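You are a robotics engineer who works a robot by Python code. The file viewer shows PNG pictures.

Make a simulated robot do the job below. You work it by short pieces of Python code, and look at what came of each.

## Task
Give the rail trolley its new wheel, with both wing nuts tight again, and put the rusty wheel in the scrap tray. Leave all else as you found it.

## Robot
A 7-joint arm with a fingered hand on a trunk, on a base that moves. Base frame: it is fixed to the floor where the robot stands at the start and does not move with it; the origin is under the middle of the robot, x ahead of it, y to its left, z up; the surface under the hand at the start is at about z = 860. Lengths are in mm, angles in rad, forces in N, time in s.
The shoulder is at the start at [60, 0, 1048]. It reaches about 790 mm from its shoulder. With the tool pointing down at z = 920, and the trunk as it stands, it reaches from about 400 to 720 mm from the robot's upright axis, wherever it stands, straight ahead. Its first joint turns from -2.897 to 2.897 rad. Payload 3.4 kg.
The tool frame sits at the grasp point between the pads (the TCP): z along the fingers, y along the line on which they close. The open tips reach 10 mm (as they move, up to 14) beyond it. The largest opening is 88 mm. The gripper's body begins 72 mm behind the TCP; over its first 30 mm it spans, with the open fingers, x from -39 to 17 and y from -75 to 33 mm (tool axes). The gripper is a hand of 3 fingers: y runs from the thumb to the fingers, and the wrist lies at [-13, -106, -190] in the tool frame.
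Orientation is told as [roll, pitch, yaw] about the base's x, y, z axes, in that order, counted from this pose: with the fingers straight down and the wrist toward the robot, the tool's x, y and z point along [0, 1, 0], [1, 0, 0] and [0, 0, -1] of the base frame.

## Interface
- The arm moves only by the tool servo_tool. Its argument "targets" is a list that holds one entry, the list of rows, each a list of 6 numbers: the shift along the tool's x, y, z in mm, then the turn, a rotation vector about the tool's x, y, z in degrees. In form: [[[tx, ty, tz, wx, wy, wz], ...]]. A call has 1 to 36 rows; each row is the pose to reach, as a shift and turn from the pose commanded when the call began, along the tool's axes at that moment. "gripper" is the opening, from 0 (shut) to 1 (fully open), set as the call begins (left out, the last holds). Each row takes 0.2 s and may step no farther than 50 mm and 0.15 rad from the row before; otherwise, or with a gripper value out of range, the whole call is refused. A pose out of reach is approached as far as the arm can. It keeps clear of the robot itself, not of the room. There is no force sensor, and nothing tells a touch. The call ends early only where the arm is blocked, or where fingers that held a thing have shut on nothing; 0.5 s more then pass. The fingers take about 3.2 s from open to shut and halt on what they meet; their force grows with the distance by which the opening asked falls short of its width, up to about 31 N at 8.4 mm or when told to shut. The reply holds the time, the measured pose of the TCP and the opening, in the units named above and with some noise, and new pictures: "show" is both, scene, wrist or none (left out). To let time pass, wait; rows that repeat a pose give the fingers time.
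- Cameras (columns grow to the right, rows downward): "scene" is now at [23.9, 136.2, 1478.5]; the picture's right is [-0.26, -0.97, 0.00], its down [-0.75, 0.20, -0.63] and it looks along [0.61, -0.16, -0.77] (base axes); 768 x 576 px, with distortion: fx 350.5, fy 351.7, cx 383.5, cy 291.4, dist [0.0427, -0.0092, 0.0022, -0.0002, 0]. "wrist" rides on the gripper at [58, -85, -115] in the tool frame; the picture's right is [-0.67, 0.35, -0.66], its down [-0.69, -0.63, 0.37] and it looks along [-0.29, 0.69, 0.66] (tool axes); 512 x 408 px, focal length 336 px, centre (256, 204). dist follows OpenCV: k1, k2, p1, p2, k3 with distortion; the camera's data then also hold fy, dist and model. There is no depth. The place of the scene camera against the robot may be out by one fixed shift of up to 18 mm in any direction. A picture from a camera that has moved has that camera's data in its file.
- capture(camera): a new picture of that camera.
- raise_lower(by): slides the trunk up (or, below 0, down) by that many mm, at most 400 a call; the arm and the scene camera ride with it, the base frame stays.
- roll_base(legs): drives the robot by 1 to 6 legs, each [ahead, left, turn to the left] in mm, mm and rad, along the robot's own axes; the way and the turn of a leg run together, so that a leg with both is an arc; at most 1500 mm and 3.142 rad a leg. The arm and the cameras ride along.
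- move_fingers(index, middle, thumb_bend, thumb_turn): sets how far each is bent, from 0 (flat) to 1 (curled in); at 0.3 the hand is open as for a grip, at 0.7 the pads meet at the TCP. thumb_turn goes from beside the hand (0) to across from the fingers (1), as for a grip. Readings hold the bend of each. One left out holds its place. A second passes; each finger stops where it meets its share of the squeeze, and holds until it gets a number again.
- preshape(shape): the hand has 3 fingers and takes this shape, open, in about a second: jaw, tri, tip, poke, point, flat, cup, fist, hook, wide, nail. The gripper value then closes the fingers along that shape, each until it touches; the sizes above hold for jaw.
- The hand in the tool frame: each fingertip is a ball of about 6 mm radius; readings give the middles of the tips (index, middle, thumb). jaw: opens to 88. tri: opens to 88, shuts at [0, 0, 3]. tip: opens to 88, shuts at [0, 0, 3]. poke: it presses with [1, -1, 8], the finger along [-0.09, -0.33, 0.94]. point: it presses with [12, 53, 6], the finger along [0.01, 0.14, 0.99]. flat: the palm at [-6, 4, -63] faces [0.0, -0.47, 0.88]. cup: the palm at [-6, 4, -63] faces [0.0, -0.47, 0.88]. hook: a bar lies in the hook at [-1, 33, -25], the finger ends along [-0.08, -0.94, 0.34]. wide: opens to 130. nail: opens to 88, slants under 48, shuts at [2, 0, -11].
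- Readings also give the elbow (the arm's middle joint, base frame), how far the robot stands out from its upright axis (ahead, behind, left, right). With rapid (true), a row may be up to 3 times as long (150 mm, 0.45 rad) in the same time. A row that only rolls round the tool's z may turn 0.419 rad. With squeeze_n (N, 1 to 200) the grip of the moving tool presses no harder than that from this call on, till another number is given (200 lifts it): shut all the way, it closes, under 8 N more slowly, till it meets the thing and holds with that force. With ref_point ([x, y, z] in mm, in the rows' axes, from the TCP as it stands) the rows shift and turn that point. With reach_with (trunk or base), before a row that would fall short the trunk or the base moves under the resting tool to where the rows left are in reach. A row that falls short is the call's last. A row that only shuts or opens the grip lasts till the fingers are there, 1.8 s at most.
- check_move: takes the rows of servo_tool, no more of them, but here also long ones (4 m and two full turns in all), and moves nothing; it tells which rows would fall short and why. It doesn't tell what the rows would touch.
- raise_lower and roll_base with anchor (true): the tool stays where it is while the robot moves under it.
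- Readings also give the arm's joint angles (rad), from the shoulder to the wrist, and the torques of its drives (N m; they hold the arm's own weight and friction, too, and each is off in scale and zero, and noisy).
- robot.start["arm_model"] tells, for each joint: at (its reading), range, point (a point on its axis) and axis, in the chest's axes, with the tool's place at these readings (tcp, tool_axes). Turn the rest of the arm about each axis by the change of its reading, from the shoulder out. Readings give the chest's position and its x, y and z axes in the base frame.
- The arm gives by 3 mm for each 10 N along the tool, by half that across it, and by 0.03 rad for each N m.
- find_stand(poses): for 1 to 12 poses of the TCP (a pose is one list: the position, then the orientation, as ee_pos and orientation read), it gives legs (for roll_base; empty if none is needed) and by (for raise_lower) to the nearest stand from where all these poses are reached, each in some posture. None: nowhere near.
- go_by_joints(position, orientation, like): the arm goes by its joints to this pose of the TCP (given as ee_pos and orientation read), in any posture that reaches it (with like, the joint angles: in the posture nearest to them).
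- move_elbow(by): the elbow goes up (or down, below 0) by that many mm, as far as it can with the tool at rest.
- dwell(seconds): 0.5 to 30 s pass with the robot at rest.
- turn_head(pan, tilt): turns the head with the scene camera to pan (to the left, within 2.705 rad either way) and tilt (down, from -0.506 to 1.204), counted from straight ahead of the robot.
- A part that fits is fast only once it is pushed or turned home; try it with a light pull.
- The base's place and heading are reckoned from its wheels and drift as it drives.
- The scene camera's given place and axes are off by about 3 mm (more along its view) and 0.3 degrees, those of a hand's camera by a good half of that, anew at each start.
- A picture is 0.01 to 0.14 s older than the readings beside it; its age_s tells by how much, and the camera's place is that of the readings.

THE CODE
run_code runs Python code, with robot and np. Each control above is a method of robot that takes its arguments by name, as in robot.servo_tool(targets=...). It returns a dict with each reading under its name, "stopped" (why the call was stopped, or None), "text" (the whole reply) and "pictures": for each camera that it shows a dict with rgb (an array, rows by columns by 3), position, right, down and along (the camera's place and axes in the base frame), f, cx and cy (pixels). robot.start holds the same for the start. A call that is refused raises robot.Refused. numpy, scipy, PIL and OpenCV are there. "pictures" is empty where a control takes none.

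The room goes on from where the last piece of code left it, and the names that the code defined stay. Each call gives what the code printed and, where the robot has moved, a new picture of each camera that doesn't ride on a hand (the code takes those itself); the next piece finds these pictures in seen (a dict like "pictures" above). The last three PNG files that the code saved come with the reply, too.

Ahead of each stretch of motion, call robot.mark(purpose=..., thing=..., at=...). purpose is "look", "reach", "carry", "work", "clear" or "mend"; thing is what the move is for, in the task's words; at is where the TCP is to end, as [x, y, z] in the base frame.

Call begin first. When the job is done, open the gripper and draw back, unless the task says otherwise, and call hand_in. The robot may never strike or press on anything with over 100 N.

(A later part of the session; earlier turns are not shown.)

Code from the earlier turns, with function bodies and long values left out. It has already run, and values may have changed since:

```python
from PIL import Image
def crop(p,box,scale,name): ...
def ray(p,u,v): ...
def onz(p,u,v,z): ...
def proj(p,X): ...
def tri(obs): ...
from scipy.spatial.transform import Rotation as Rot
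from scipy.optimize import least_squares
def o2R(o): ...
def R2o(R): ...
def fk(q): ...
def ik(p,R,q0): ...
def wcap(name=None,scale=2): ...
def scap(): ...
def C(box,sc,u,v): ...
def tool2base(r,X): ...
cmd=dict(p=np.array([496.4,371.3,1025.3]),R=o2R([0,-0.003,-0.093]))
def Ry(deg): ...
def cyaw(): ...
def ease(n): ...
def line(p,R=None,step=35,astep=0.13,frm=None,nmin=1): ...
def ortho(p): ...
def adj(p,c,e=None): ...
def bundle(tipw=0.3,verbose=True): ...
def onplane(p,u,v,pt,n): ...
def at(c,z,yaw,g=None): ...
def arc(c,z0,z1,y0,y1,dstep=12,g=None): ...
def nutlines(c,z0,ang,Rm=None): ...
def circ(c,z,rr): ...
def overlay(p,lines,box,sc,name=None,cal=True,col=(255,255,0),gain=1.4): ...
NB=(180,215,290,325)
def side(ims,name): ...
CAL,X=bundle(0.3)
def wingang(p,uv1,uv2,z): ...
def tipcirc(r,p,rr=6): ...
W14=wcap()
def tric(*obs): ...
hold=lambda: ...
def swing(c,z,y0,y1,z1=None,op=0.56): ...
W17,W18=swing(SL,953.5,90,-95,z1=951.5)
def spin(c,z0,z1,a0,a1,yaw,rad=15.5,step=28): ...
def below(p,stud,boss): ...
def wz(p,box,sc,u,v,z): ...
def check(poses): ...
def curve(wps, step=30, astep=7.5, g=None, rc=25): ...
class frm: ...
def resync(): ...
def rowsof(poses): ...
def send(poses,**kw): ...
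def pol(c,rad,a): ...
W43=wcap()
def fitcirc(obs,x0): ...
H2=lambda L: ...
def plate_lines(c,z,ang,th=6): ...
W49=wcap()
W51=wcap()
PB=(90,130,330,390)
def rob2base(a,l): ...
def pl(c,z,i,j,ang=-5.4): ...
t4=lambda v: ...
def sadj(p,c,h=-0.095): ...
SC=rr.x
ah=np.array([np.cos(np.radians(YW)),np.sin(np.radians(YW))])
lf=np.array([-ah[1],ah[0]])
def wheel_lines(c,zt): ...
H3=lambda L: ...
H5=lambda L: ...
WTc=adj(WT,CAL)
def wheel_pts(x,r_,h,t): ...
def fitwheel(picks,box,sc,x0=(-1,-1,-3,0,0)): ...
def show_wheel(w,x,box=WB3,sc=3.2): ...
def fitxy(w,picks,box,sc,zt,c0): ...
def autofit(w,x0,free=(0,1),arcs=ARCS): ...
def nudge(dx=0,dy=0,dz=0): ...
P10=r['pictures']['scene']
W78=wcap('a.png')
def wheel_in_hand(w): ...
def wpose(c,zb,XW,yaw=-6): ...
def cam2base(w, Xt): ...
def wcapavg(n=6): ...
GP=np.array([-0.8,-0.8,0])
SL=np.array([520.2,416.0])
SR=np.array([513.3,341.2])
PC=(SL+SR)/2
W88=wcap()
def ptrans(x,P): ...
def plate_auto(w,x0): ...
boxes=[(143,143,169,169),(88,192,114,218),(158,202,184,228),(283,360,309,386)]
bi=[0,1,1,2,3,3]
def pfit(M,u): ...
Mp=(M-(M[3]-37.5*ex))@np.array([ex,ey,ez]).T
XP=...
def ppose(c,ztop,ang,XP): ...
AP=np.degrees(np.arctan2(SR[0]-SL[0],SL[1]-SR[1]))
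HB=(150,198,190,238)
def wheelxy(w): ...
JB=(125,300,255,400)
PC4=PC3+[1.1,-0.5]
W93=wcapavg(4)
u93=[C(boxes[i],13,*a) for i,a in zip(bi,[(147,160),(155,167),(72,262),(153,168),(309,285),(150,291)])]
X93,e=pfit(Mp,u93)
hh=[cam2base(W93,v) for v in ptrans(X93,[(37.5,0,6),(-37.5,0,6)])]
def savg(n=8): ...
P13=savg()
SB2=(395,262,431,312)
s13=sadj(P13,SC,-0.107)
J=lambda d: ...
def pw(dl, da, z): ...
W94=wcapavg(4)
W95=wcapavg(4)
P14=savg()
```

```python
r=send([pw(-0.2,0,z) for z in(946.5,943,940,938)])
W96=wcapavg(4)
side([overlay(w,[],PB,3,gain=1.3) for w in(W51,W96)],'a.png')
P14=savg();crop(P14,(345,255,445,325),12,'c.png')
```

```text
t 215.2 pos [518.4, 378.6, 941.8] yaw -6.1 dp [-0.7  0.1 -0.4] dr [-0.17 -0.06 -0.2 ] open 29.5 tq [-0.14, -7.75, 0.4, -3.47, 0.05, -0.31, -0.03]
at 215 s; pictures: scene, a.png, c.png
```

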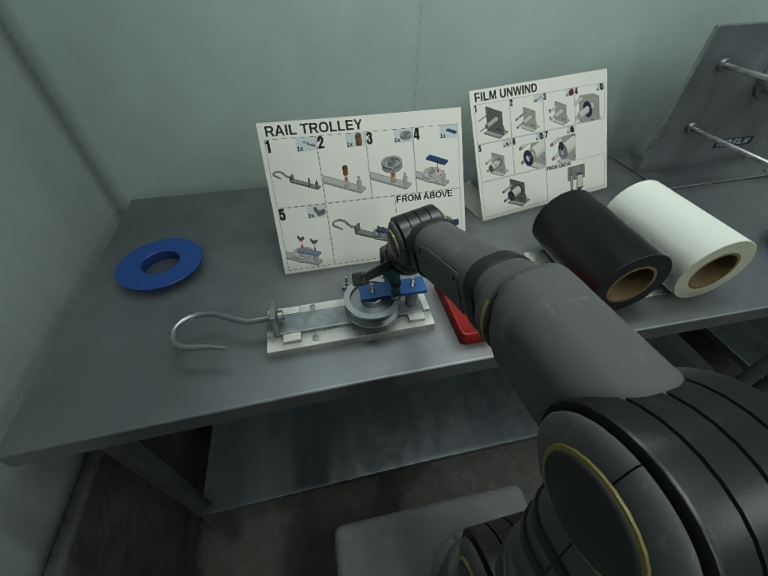

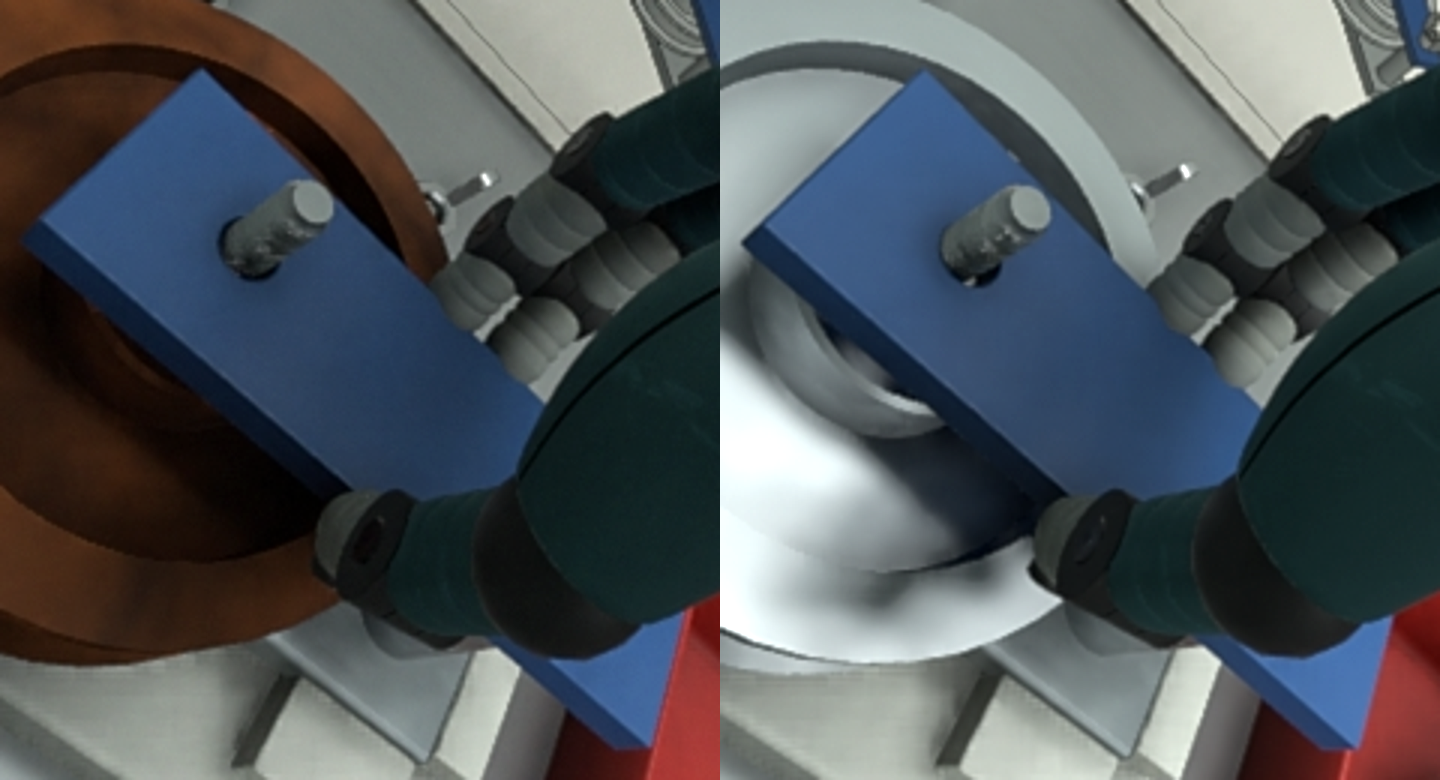

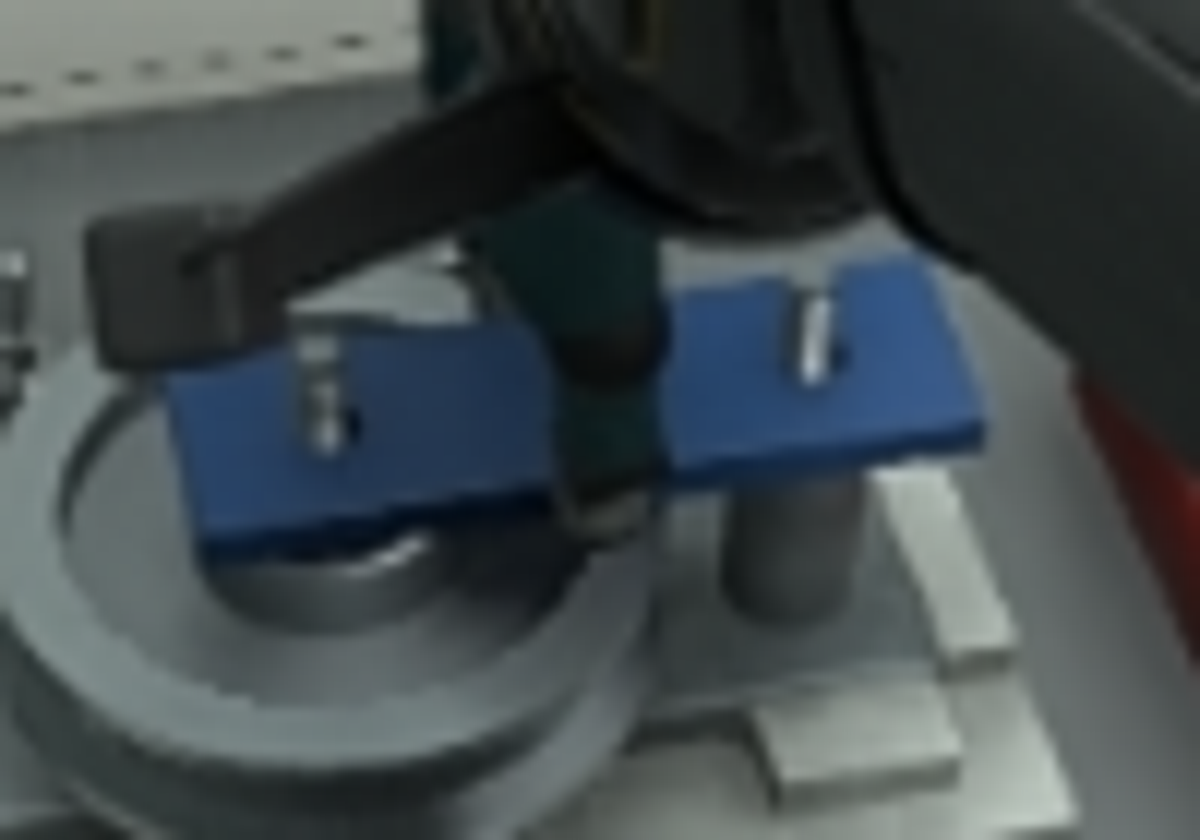

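```python
aR=wingang(W78,C((0,115),5.25,395,437),C((0,115),5.25,553,386),882.4);aL=wingang(W88,C((40,130),4.5,178,190),C((40,130),4.5,341,122),882.4)
print(aR,aL,wz(W88,(40,130),4.5,249,180,870.3))
robot.mark(purpose='clear',thing='blue plate',at=[519,378,968])
r=send(hold(),gripper=0.5)
PC=PC+[1,0]
ps=[nudge(dz=5)];ps+=line(*at(PC,968,-5.4,GP),frm=ps[-1],step=14)
r=send(ps)
W97=wcapavg(4)
side([overlay(W49,[],(70,130,330,408),2.9,gain=1.3),overlay(W97,plate_lines(PC-[1,0],939.5,-5.4)+[circ(SL,955.4,3)],(70,130,330,408),2.9,gain=1.3)],'a.png')
NL=np.array([619,445.]);G=np.array([-1.2,-0.3,0])
robot.mark(purpose='reach',thing='wing nut',at=[619,445,869.5])
r=send(curve([(560,405,985,25),(612,441,945,66),(*NL,900,70)]),gripper=0.4)
W98=wcapavg(4)
overlay(W98,nutlines(NL,860,70),(130,200,310,380),6,'b.png',gain=1.8);
```

```text
(np.float64(62.012817416123994), np.float64(31.960113312443987), array([612.973, 365.16 , 882.4  ])) (np.float64(70.92450896673745), np.float64(30.90838881613927), array([615.974, 446.664, 882.4  ])) [618.3 446.2 870.3]
t 216.4 pos [517.2, 376.9, 940.9] yaw -6.1 dp [-1.9 -1.6 -1.3] dr [-0.16  0.06 -0.2 ] open 42.6 tq [0.19, -7.81, 0.13, -3.44, -0.1, -0.44, 0.0]
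t 217.9 pos [516.6, 380.7, 968.2] yaw -5.3 dp [-2.   1.4  0.2] dr [-0.07 -0.11  0.13] open 42.7 tq [0.23, -7.42, 0.06, -3.32, -0.08, -0.45, 0.03]
t 221.2 pos [619.4, 445.6, 900.0] yaw 70.0 dp [ 1.4 -0.1  0. ] dr [ 0.24  0.34 -0.04] open 32.8 tq [0.48, -15.79, 0.89, -3.09, 0.47, -0.17, -0.04]
at 221 s; pictures: scene, a.png, b.png
```

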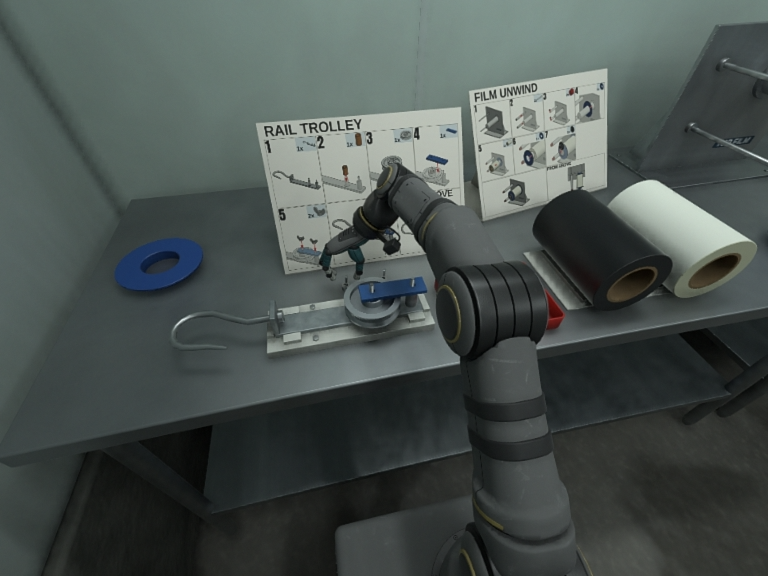

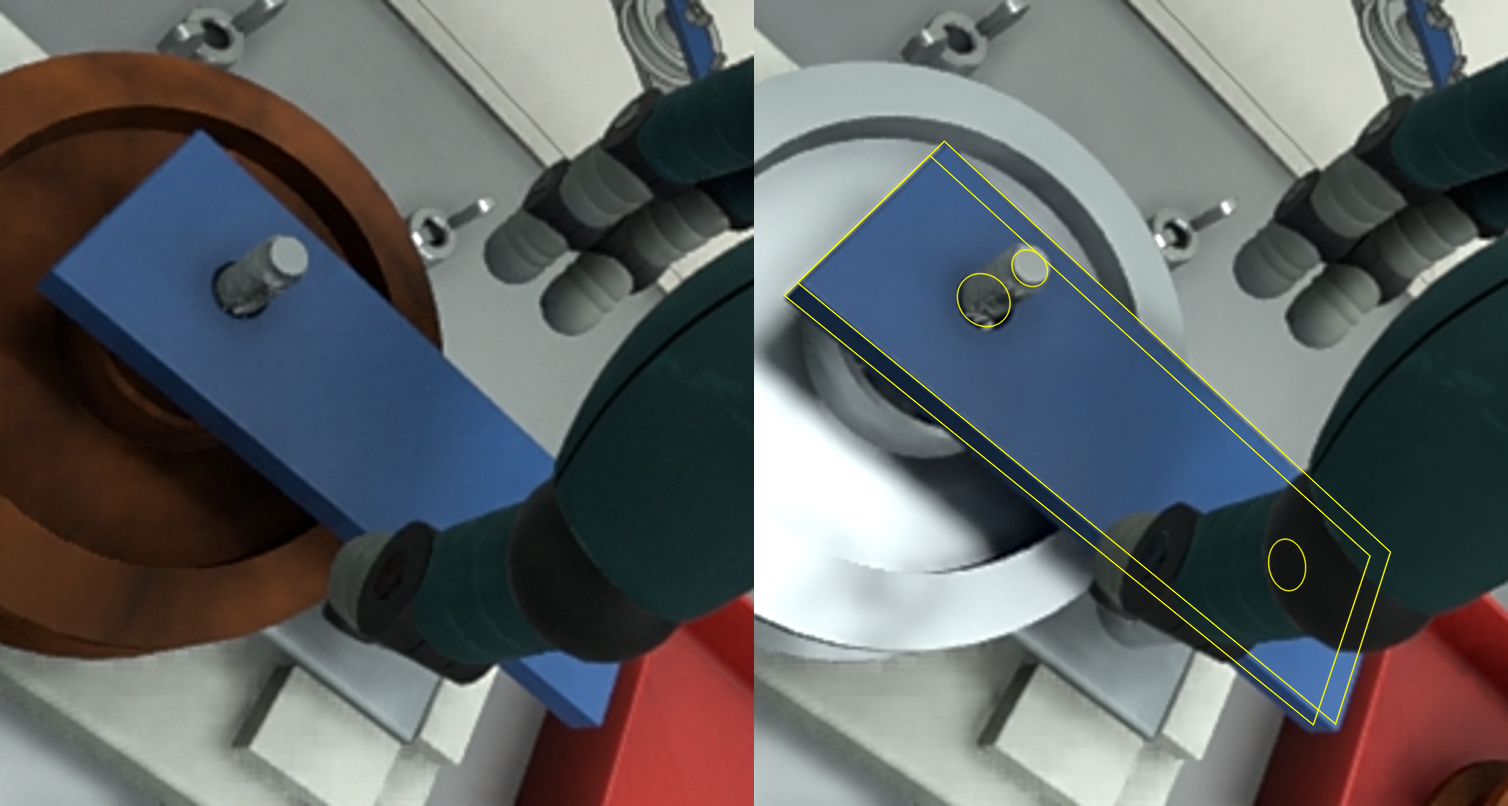

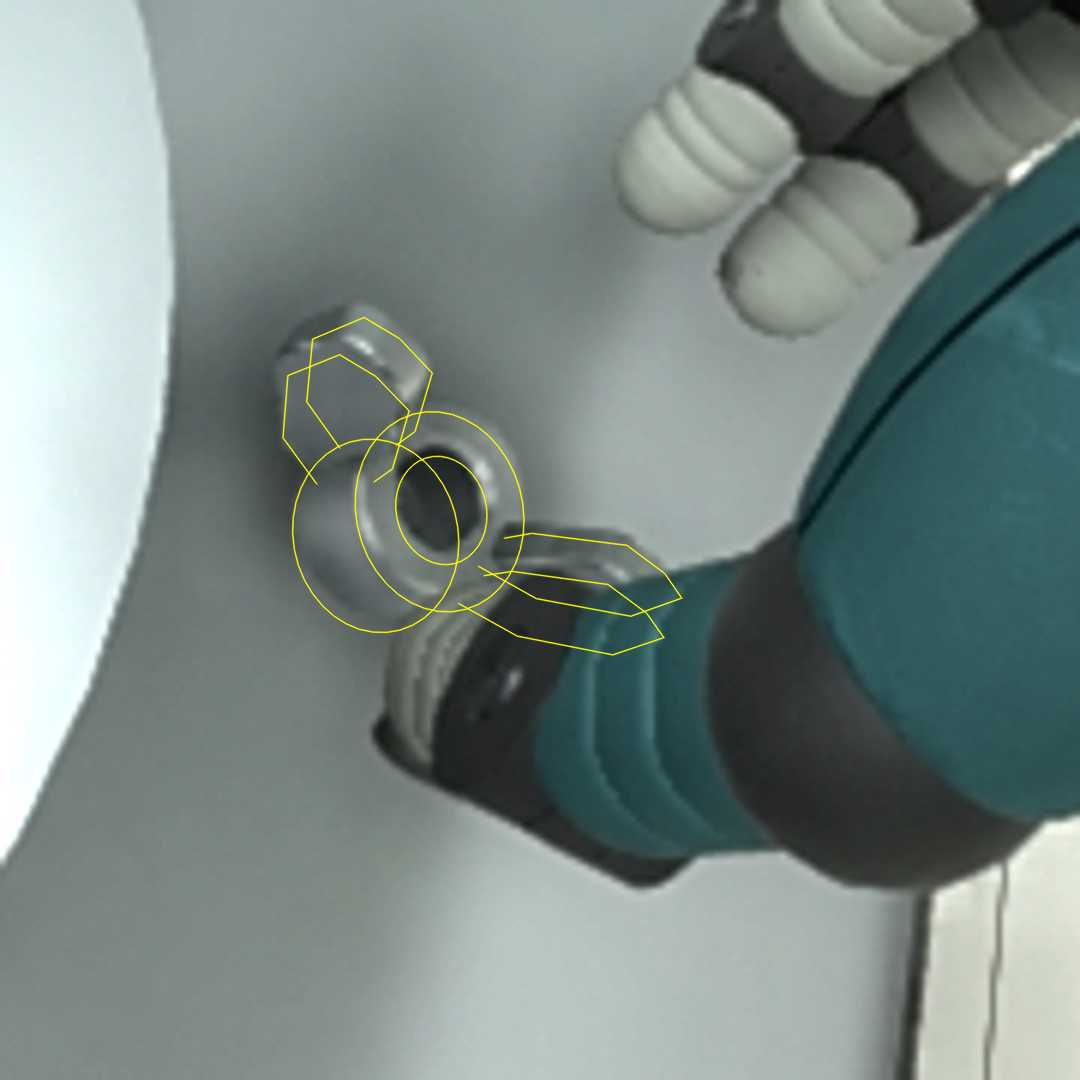

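```python
NL=wz(W98,(130,200),6,440,502,870.3)[:2]-[0.6,0];print(NL)
r=send([at(NL,z,71) for z in(890,880,873,869.6)],gripper=0.32)
W99=wcapavg(4)
r=send(hold(),gripper=0,squeeze_n=7)
if r['opening']>17: r=send(hold())
print(r['fingertips'])
W100=wcapavg(4)
robot.mark(purpose='carry',thing='wing nut',at=[521,416,955])
r=send([at(NL,z,71) for z in(874,882,892)]);print(r['fingertips'])
W101=wcapavg(4)
side([overlay(w,[],NB,5,gain=2.0) for w in(W99,W100,W101)],'a.png')
```

```text
[618.1 445.6]
t 222.4 pos [617.6, 446.4, 869.9] yaw 70.8 dp [0.5 0.1 0.3] dr [ 0.07  0.22 -0.18] open 29.1 tq [0.29, -14.68, 0.95, -2.07, 0.04, 0.03, -0.05]
t 224.4 pos [617.1, 446.8, 869.7] yaw 70.8 dp [0.  0.5 0.1] dr [ 0.07  0.22 -0.18] open 9.2 tq [0.3, -14.49, 0.34, -2.53, -0.08, -0.15, -0.01]
[[5.4, 3.9, 2.9], [-9.9, 9.2, 2.8], [0.6, -13.1, 3.1]]
t 225.7 pos [616.9, 445.4, 890.3] yaw 70.8 dp [-0.2 -0.9 -1.7] dr [-0.03  0.25 -0.18] open 6.3 tq [0.21, -16.75, 0.87, -3.29, 0.47, -0.09, 0.0]
[[5.4, 4.8, 2.9], [-9.3, 9.5, 4.8], [0.6, -13.1, 3.1]]
at 226 s; pictures: scene, a.png
```

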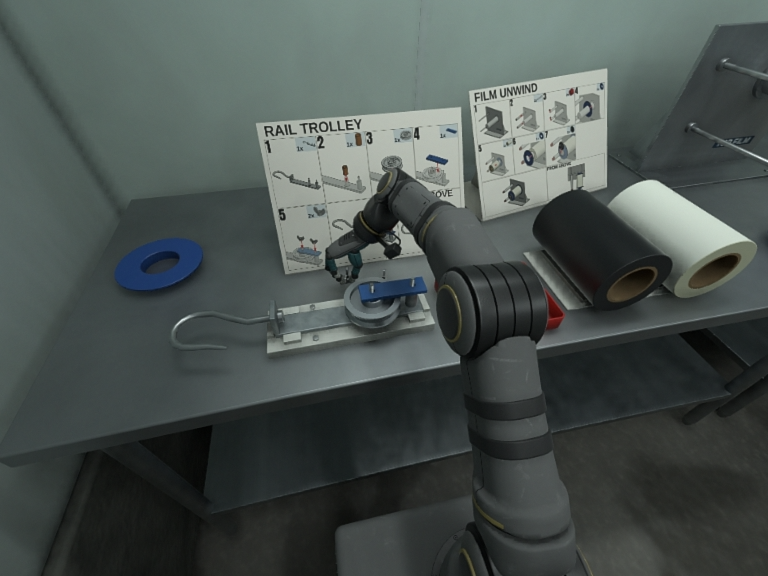

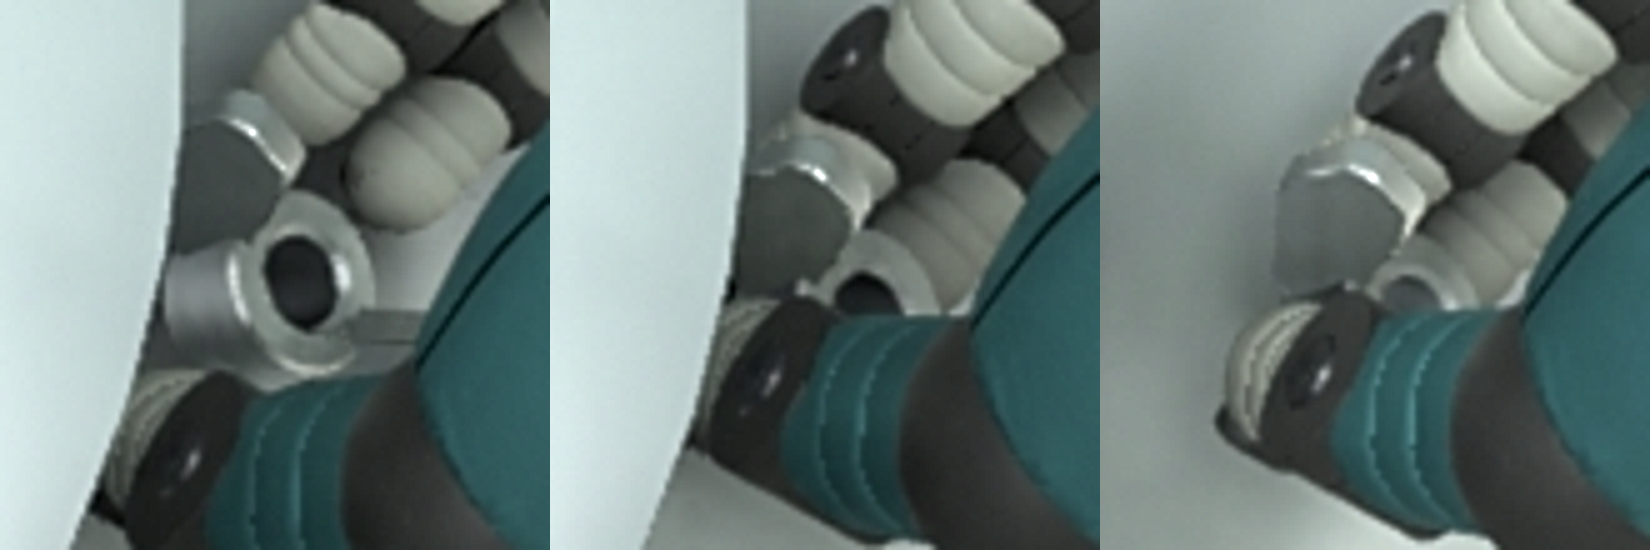

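```python
ZB=(200,225,270,295)
W101=wcapavg(8)
side([overlay(W43,[],ZB,11,gain=2.0),overlay(W99,[],ZB,11,gain=2.0)],'a.png')
side([overlay(W100,[],ZB,11,gain=2.0),overlay(W101,[],ZB,11,gain=2.0)],'b.png')
side([overlay(W14,[],ZB,11,gain=1.6),overlay(W18,[],(200,215,270,285),11,gain=1.6)],'c.png')
```

```text
at 226 s; pictures: a.png, b.png, c.png
```

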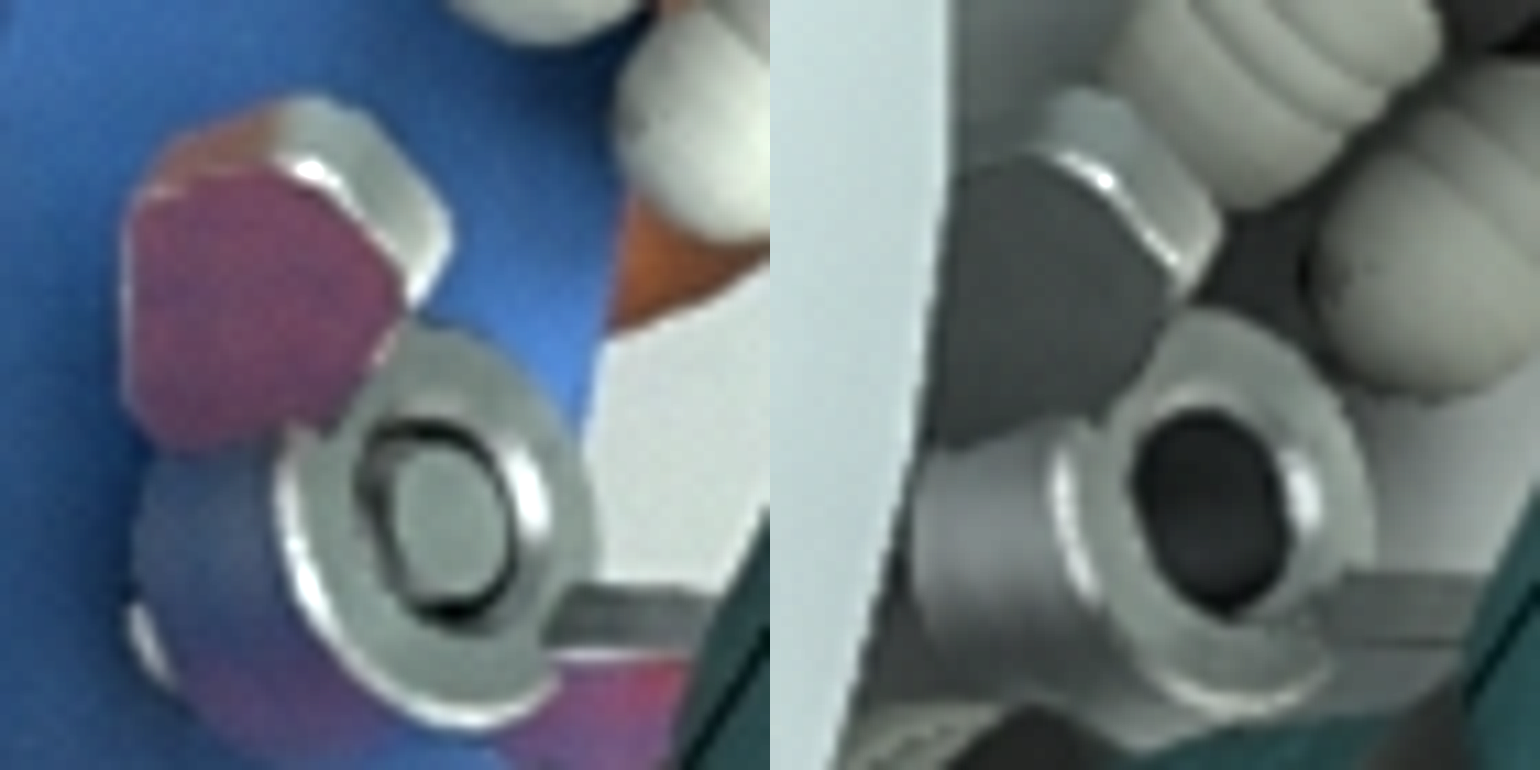

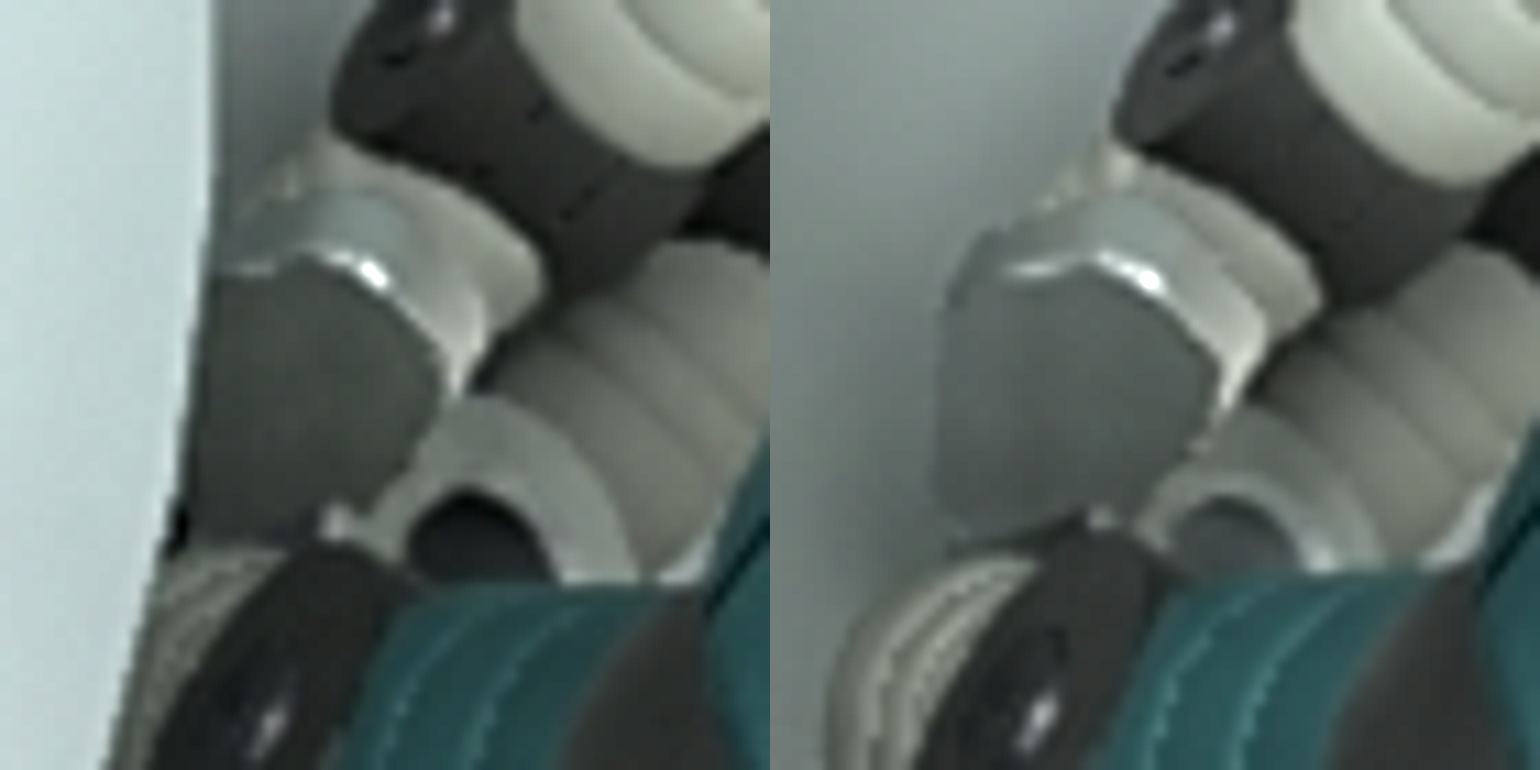

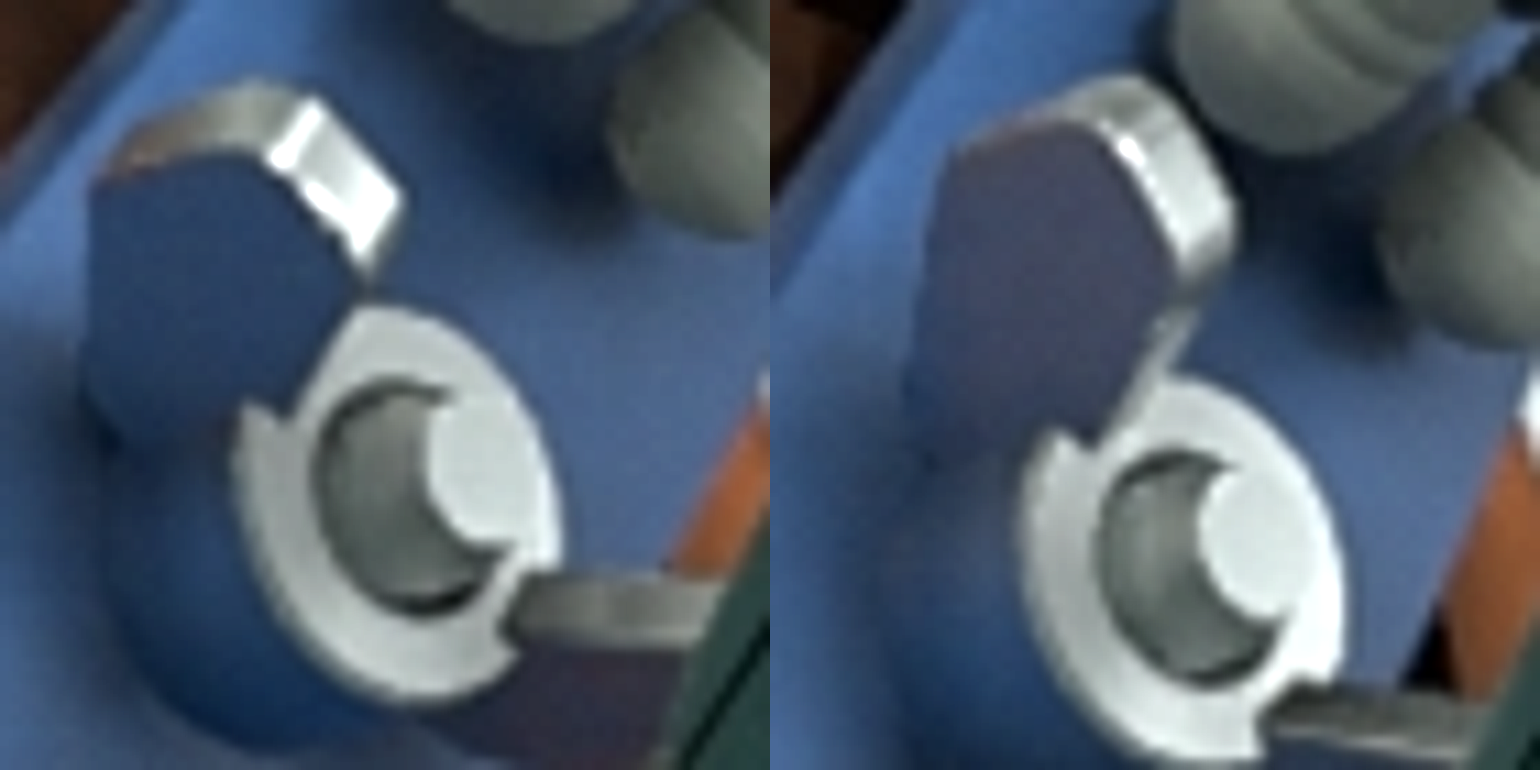

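```python
GN=onz(WTc,*C(ZB,11,476,605),-0.3);print(GN);GN[2]=0
YN=85
r=send(curve([(608,440,965,71),(575,425,988,78),(SL[0]+22,SL[1]-3,976,YN)],g=GN,step=26))
W102=wcapavg(6)
side([overlay(W101,[],ZB,11,gain=2.0),overlay(W102,[],ZB,11,gain=2.0)],'b.png')
overlay(W102,[circ(SL,955.4,3)],(90,200,290,380),6,'a.png',gain=1.5);
```

```text
[-5.267 -2.663 -0.3  ]
t 228.0 pos [538.2, 415.0, 974.8] yaw 85.1 dp [ 1.  -1.1 -1.2] dr [ 0.04 -0.18  0.14] open 6.9 tq [-0.13, -13.56, 0.75, -3.32, 0.43, 0.01, 0.04]
at 228 s; pictures: scene, b.png, a.png
```

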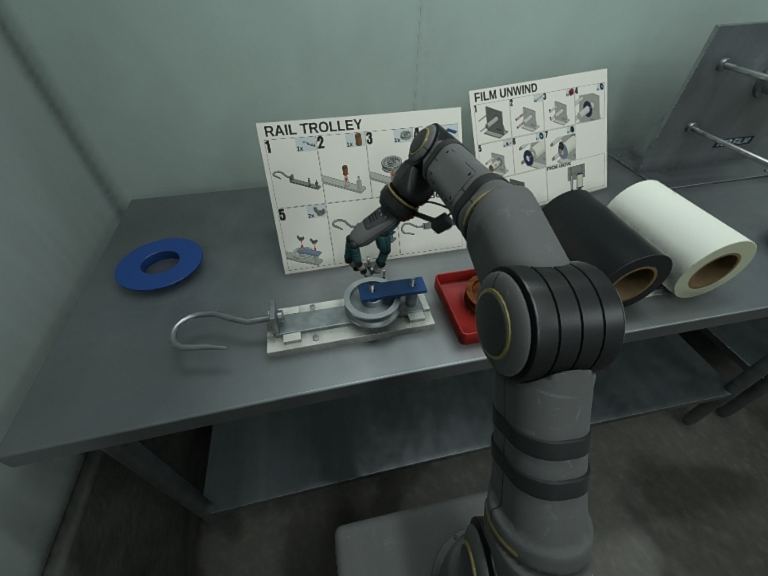

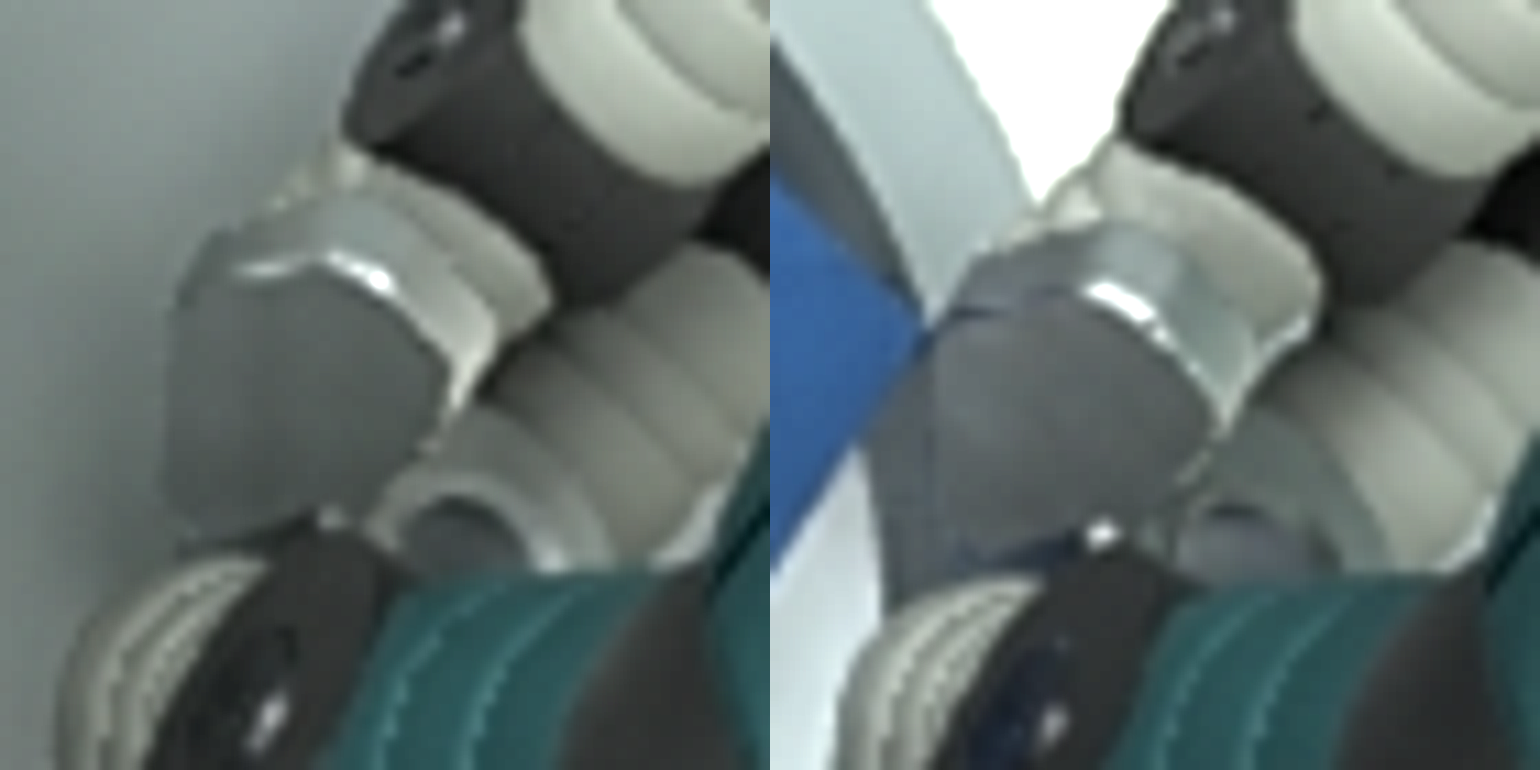

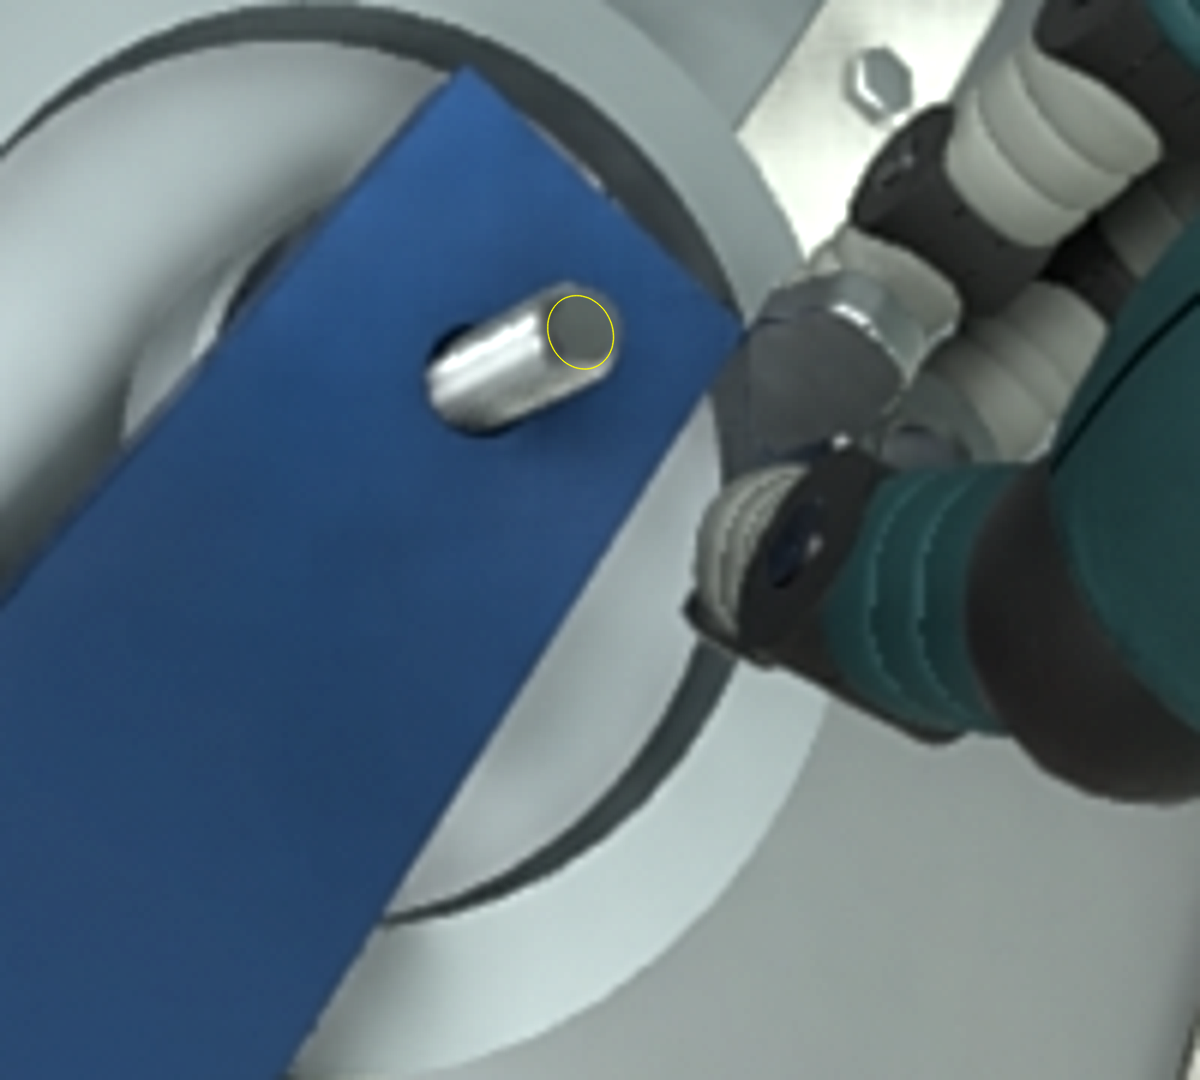

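```python
c43=onz(WTc,*C(ZB,11,438,525),0.5)
def mk(yawrel):
    R=Rot.from_euler('z',yawrel).as_matrix();n=R[:,1];M={}
    for k,uv in dict(A=(130,200),B=(268,168),D=(406,293),E=(128,410),F=(295,432),Q=(560,657),Q2=(690,655)).items():
        M[k]=R.T@(onplane(WTc,*C(ZB,11,*uv),c43-2*n,n)-c43)
    M['T']=R.T@(onz(WTc,*C(ZB,11,420,420),1.2)-c43);return M
NM=mk(np.radians(1));print({k:v.round(1).tolist() for k,v in NM.items()})
def nutfit(pk,z0=-0.3):
    def f(y): return np.r_[((proj(WTc,ptrans(y,[NM[k] for k in pk]))-[C(ZB,11,*v) for v in pk.values()])/0.5).ravel(),(y[2]-z0)/0.6,y[3:5]/np.radians(5)]
    rr=least_squares(f,np.zeros(6),x_scale=[1,1,1,.02,.02,.02]);y=rr.x
    print('top',y[:3].round(2),'rot',np.degrees(y[3:]).round(1),'bottom',ptrans(y,[(0,0,10.3)])[0].round(2),'cost',round(rr.cost,1),'sd',(np.sqrt(np.diag(np.linalg.inv(rr.jac.T@rr.jac)))*[1,1,1,57,57,57]).round(1));return y
nutfit(dict(B=(262,157),D=(405,290),F=(300,425),T=(430,408)))
nutfit(dict(B=(305,258),D=(447,372),F=(333,520),T=(470,488)))
nutfit(dict(A=(175,298),B=(312,262),D=(452,378),E=(165,515),F=(328,517),T=(460,498)))
XN=nutfit(dict(A=(167,330),B=(305,295),D=(448,415),E=(165,545),F=(333,533),T=(468,508)))
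B9=(90,200)
S_=onz(adj(W102,CAL),*C(B9,6,581,330),955.4);cN=onz(adj(W102,CAL),*C(B9,6,468,64),939.5);cF=onz(adj(W102,CAL),*C(B9,6,746,327),939.5)
print(S_,cN,cF,np.linalg.norm(cN-cF))
```

```text
{'A': [20.4, -2.0, -4.3], 'B': [19.0, -2.0, -11.6], 'D': [11.8, -2.0, -12.0], 'E': [12.0, -2.0, 6.2], 'F': [8.0, -2.0, -0.7], 'Q': [-6.8, -2.0, -1.9], 'Q2': [-8.7, -2.0, -8.1], 'T': [2.7, 3.8, 0.7]}
top [-2.17 -0.48 -0.39] rot [-1.8 -0.9  1.3] bottom [-2.33 -0.15  9.91] cost 0.8 sd [0.3 0.5 0.6 1.7 0.9 1.6]
top [-5.57 -2.06 -0.4 ] rot [ 0.6 -1.6 -1.2] bottom [-5.86 -2.17  9.9 ] cost 2.6 sd [0.4 0.5 0.6 1.7 0.9 1.6]
top [-5.61 -2.39 -0.15] rot [ 2.8 -0.4 -1.5] bottom [-5.69 -2.89 10.14] cost 4.5 sd [0.3 0.5 0.6 0.9 0.6 1. ]
top [-6.08 -2.73 -0.31] rot [ 1.5 -1.1 -4. ] bottom [-6.28 -2.99  9.98] cost 9.4 sd [0.3 0.5 0.6 0.9 0.6 1. ]
[520.174 416.142 955.4  ] [504.234 440.263 939.5  ] [540.22  436.606 939.5  ] 36.17165949352624
at 228 s; pictures: none, as the robot has not moved
```

```python
GN=np.array([-6.3,-3.1,0]);CN=np.array([519.9,416.5])
r=send(curve([(CN[0]+3,CN[1],970,YN),(*CN,967,YN)],g=GN,step=8,rc=4))
W103=wcapavg(6)
side([overlay(W102,[],ZB,11,gain=2.0),overlay(W103,[],ZB,11,gain=2.0)],'b.png')
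overlay(W103,[np.array([cN+[-5.5,-60,0],cN,cF]),circ(S_,939.5,4)],(150,220,270,340),9,'a.png',gain=1.7);
```

```text
t 229.4 pos [514.2, 420.1, 966.3] yaw 85.1 dp [ 0.3 -0.  -0.7] dr [-0.07 -0.17  0.14] open 7.3 tq [0.28, -12.79, 0.68, -2.83, 0.5, 0.02, -0.03]
at 229 s; pictures: scene, b.png, a.png
```

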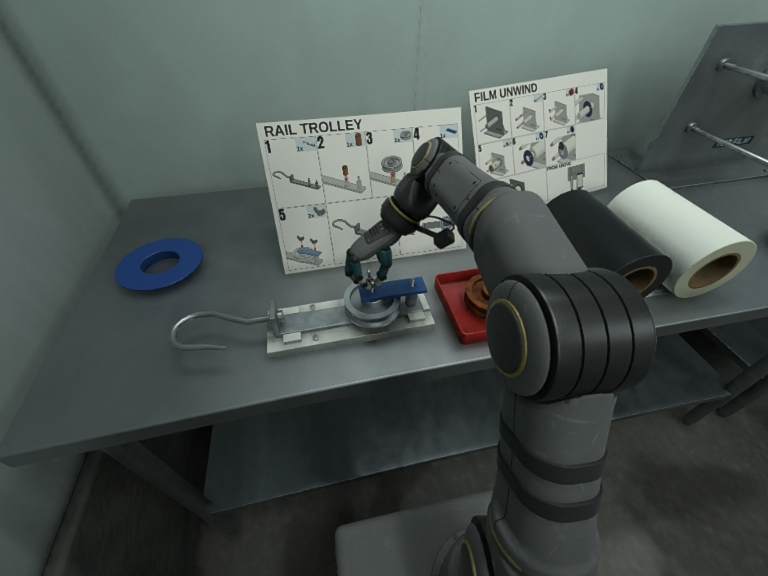

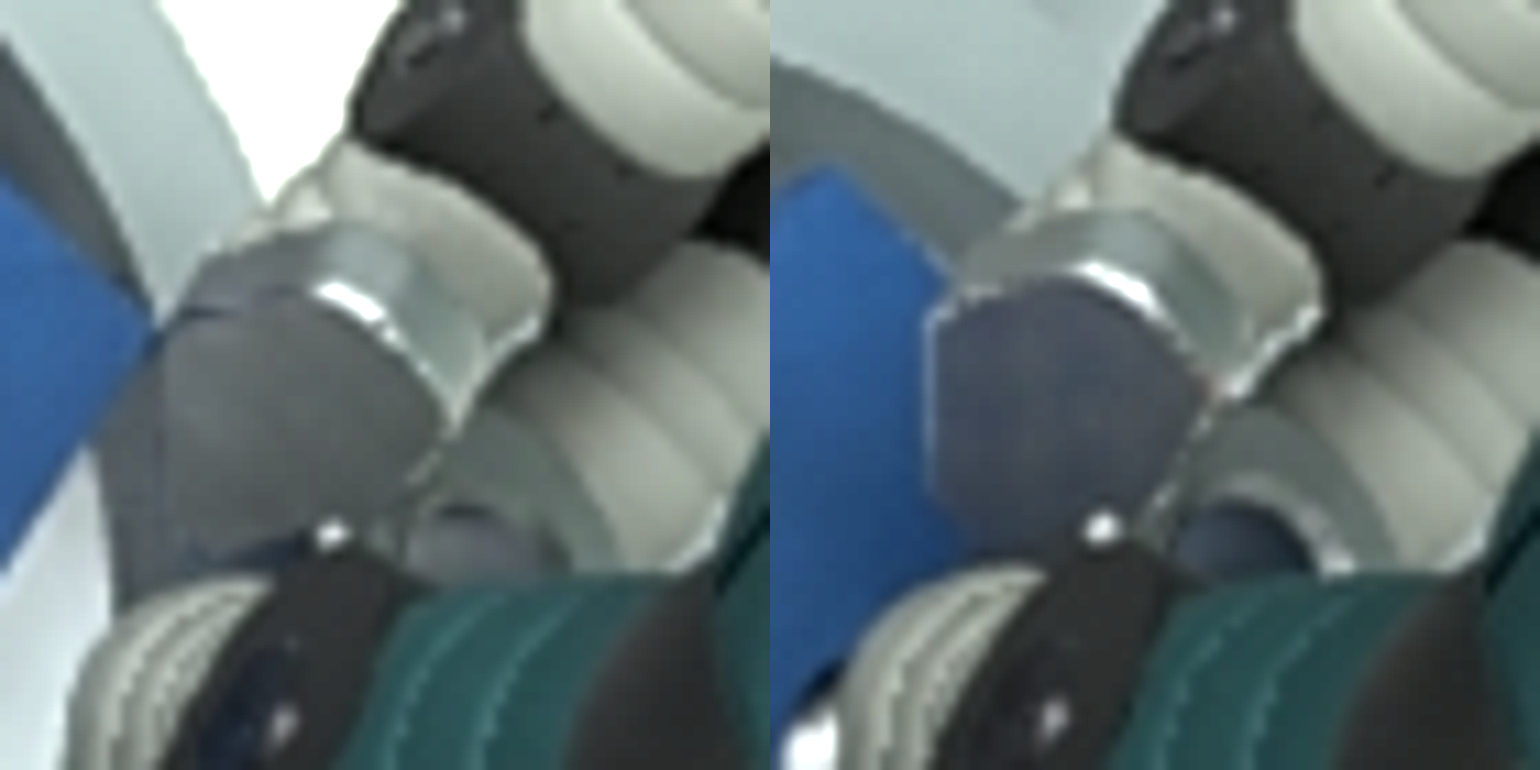

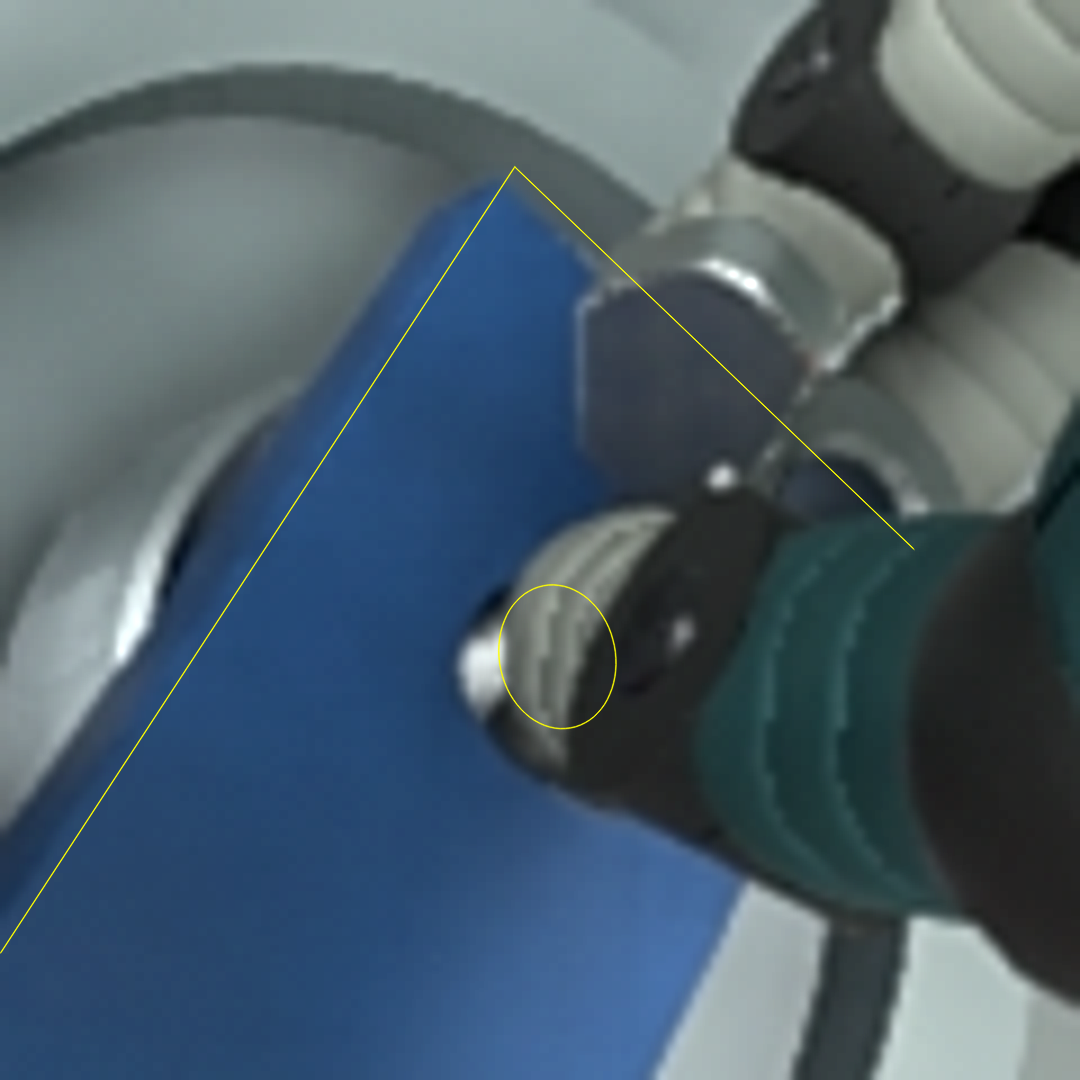

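```python
XN=nutfit(dict(A=(162,320),B=(297,277),D=(447,393),E=(162,520),F=(331,526),T=(470,503)))
nb=cam2base(W103,ptrans(XN,[(0,0,10.3)])[0]);print('nut bottom',nb,'tcp by picture',cam2base(W103,[0,0,0]),cam2base(W102,[0,0,0]),cmd['p'])
q3=adj(W103,CAL);B10=(150,220)
print('corner shift',onz(q3,*C(B10,9,501,176),939.5)-cN,'hole edge shift',onz(q3,*C(B10,9,456,665),939.5)-onz(adj(W102,CAL),*C(B9,6,424,375),939.5),S_)
```

```text
top [-5.76 -2.52 -0.42] rot [ 1.1 -1.7 -2.8] bottom [-6.07 -2.71  9.88] cost 4.0 sd [0.3 0.5 0.6 0.9 0.6 1. ]
nut bottom [518.83 415.32 957.22] tcp by picture [512.963 418.556 967.056] [537.048 414.086 975.905] [513.894 420.137 967.   ]
corner shift [-0.472 -1.137  0.   ] hole edge shift [-0.908 -1.2    0.   ] [520.174 416.142 955.4  ]
at 229 s; pictures: none, as the robot has not moved
```

```python
CN=CN+[0.7,-0.2]
r=send([at(CN,z,YN,GN) for z in(967,965.5,963.5,962)]);print(r['fingertips'])
W104=wcapavg(6)
side([overlay(w,[],NB,6.5,gain=1.8) for w in(W103,W104)],'b.png')
```

```text
t 230.9 pos [514.7, 420.4, 961.5] yaw 85.2 dp [ 0.1  0.5 -0.5] dr [ 0.04 -0.18  0.2 ] open 7.4 tq [-0.26, -12.19, 1.08, -2.99, 0.65, 0.1, 0.03]
[[4.8, 3.3, 3.1], [-9.6, 9.4, 2.9], [0.1, -13.4, 3.9]]
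at 231 s; pictures: scene, b.png
```

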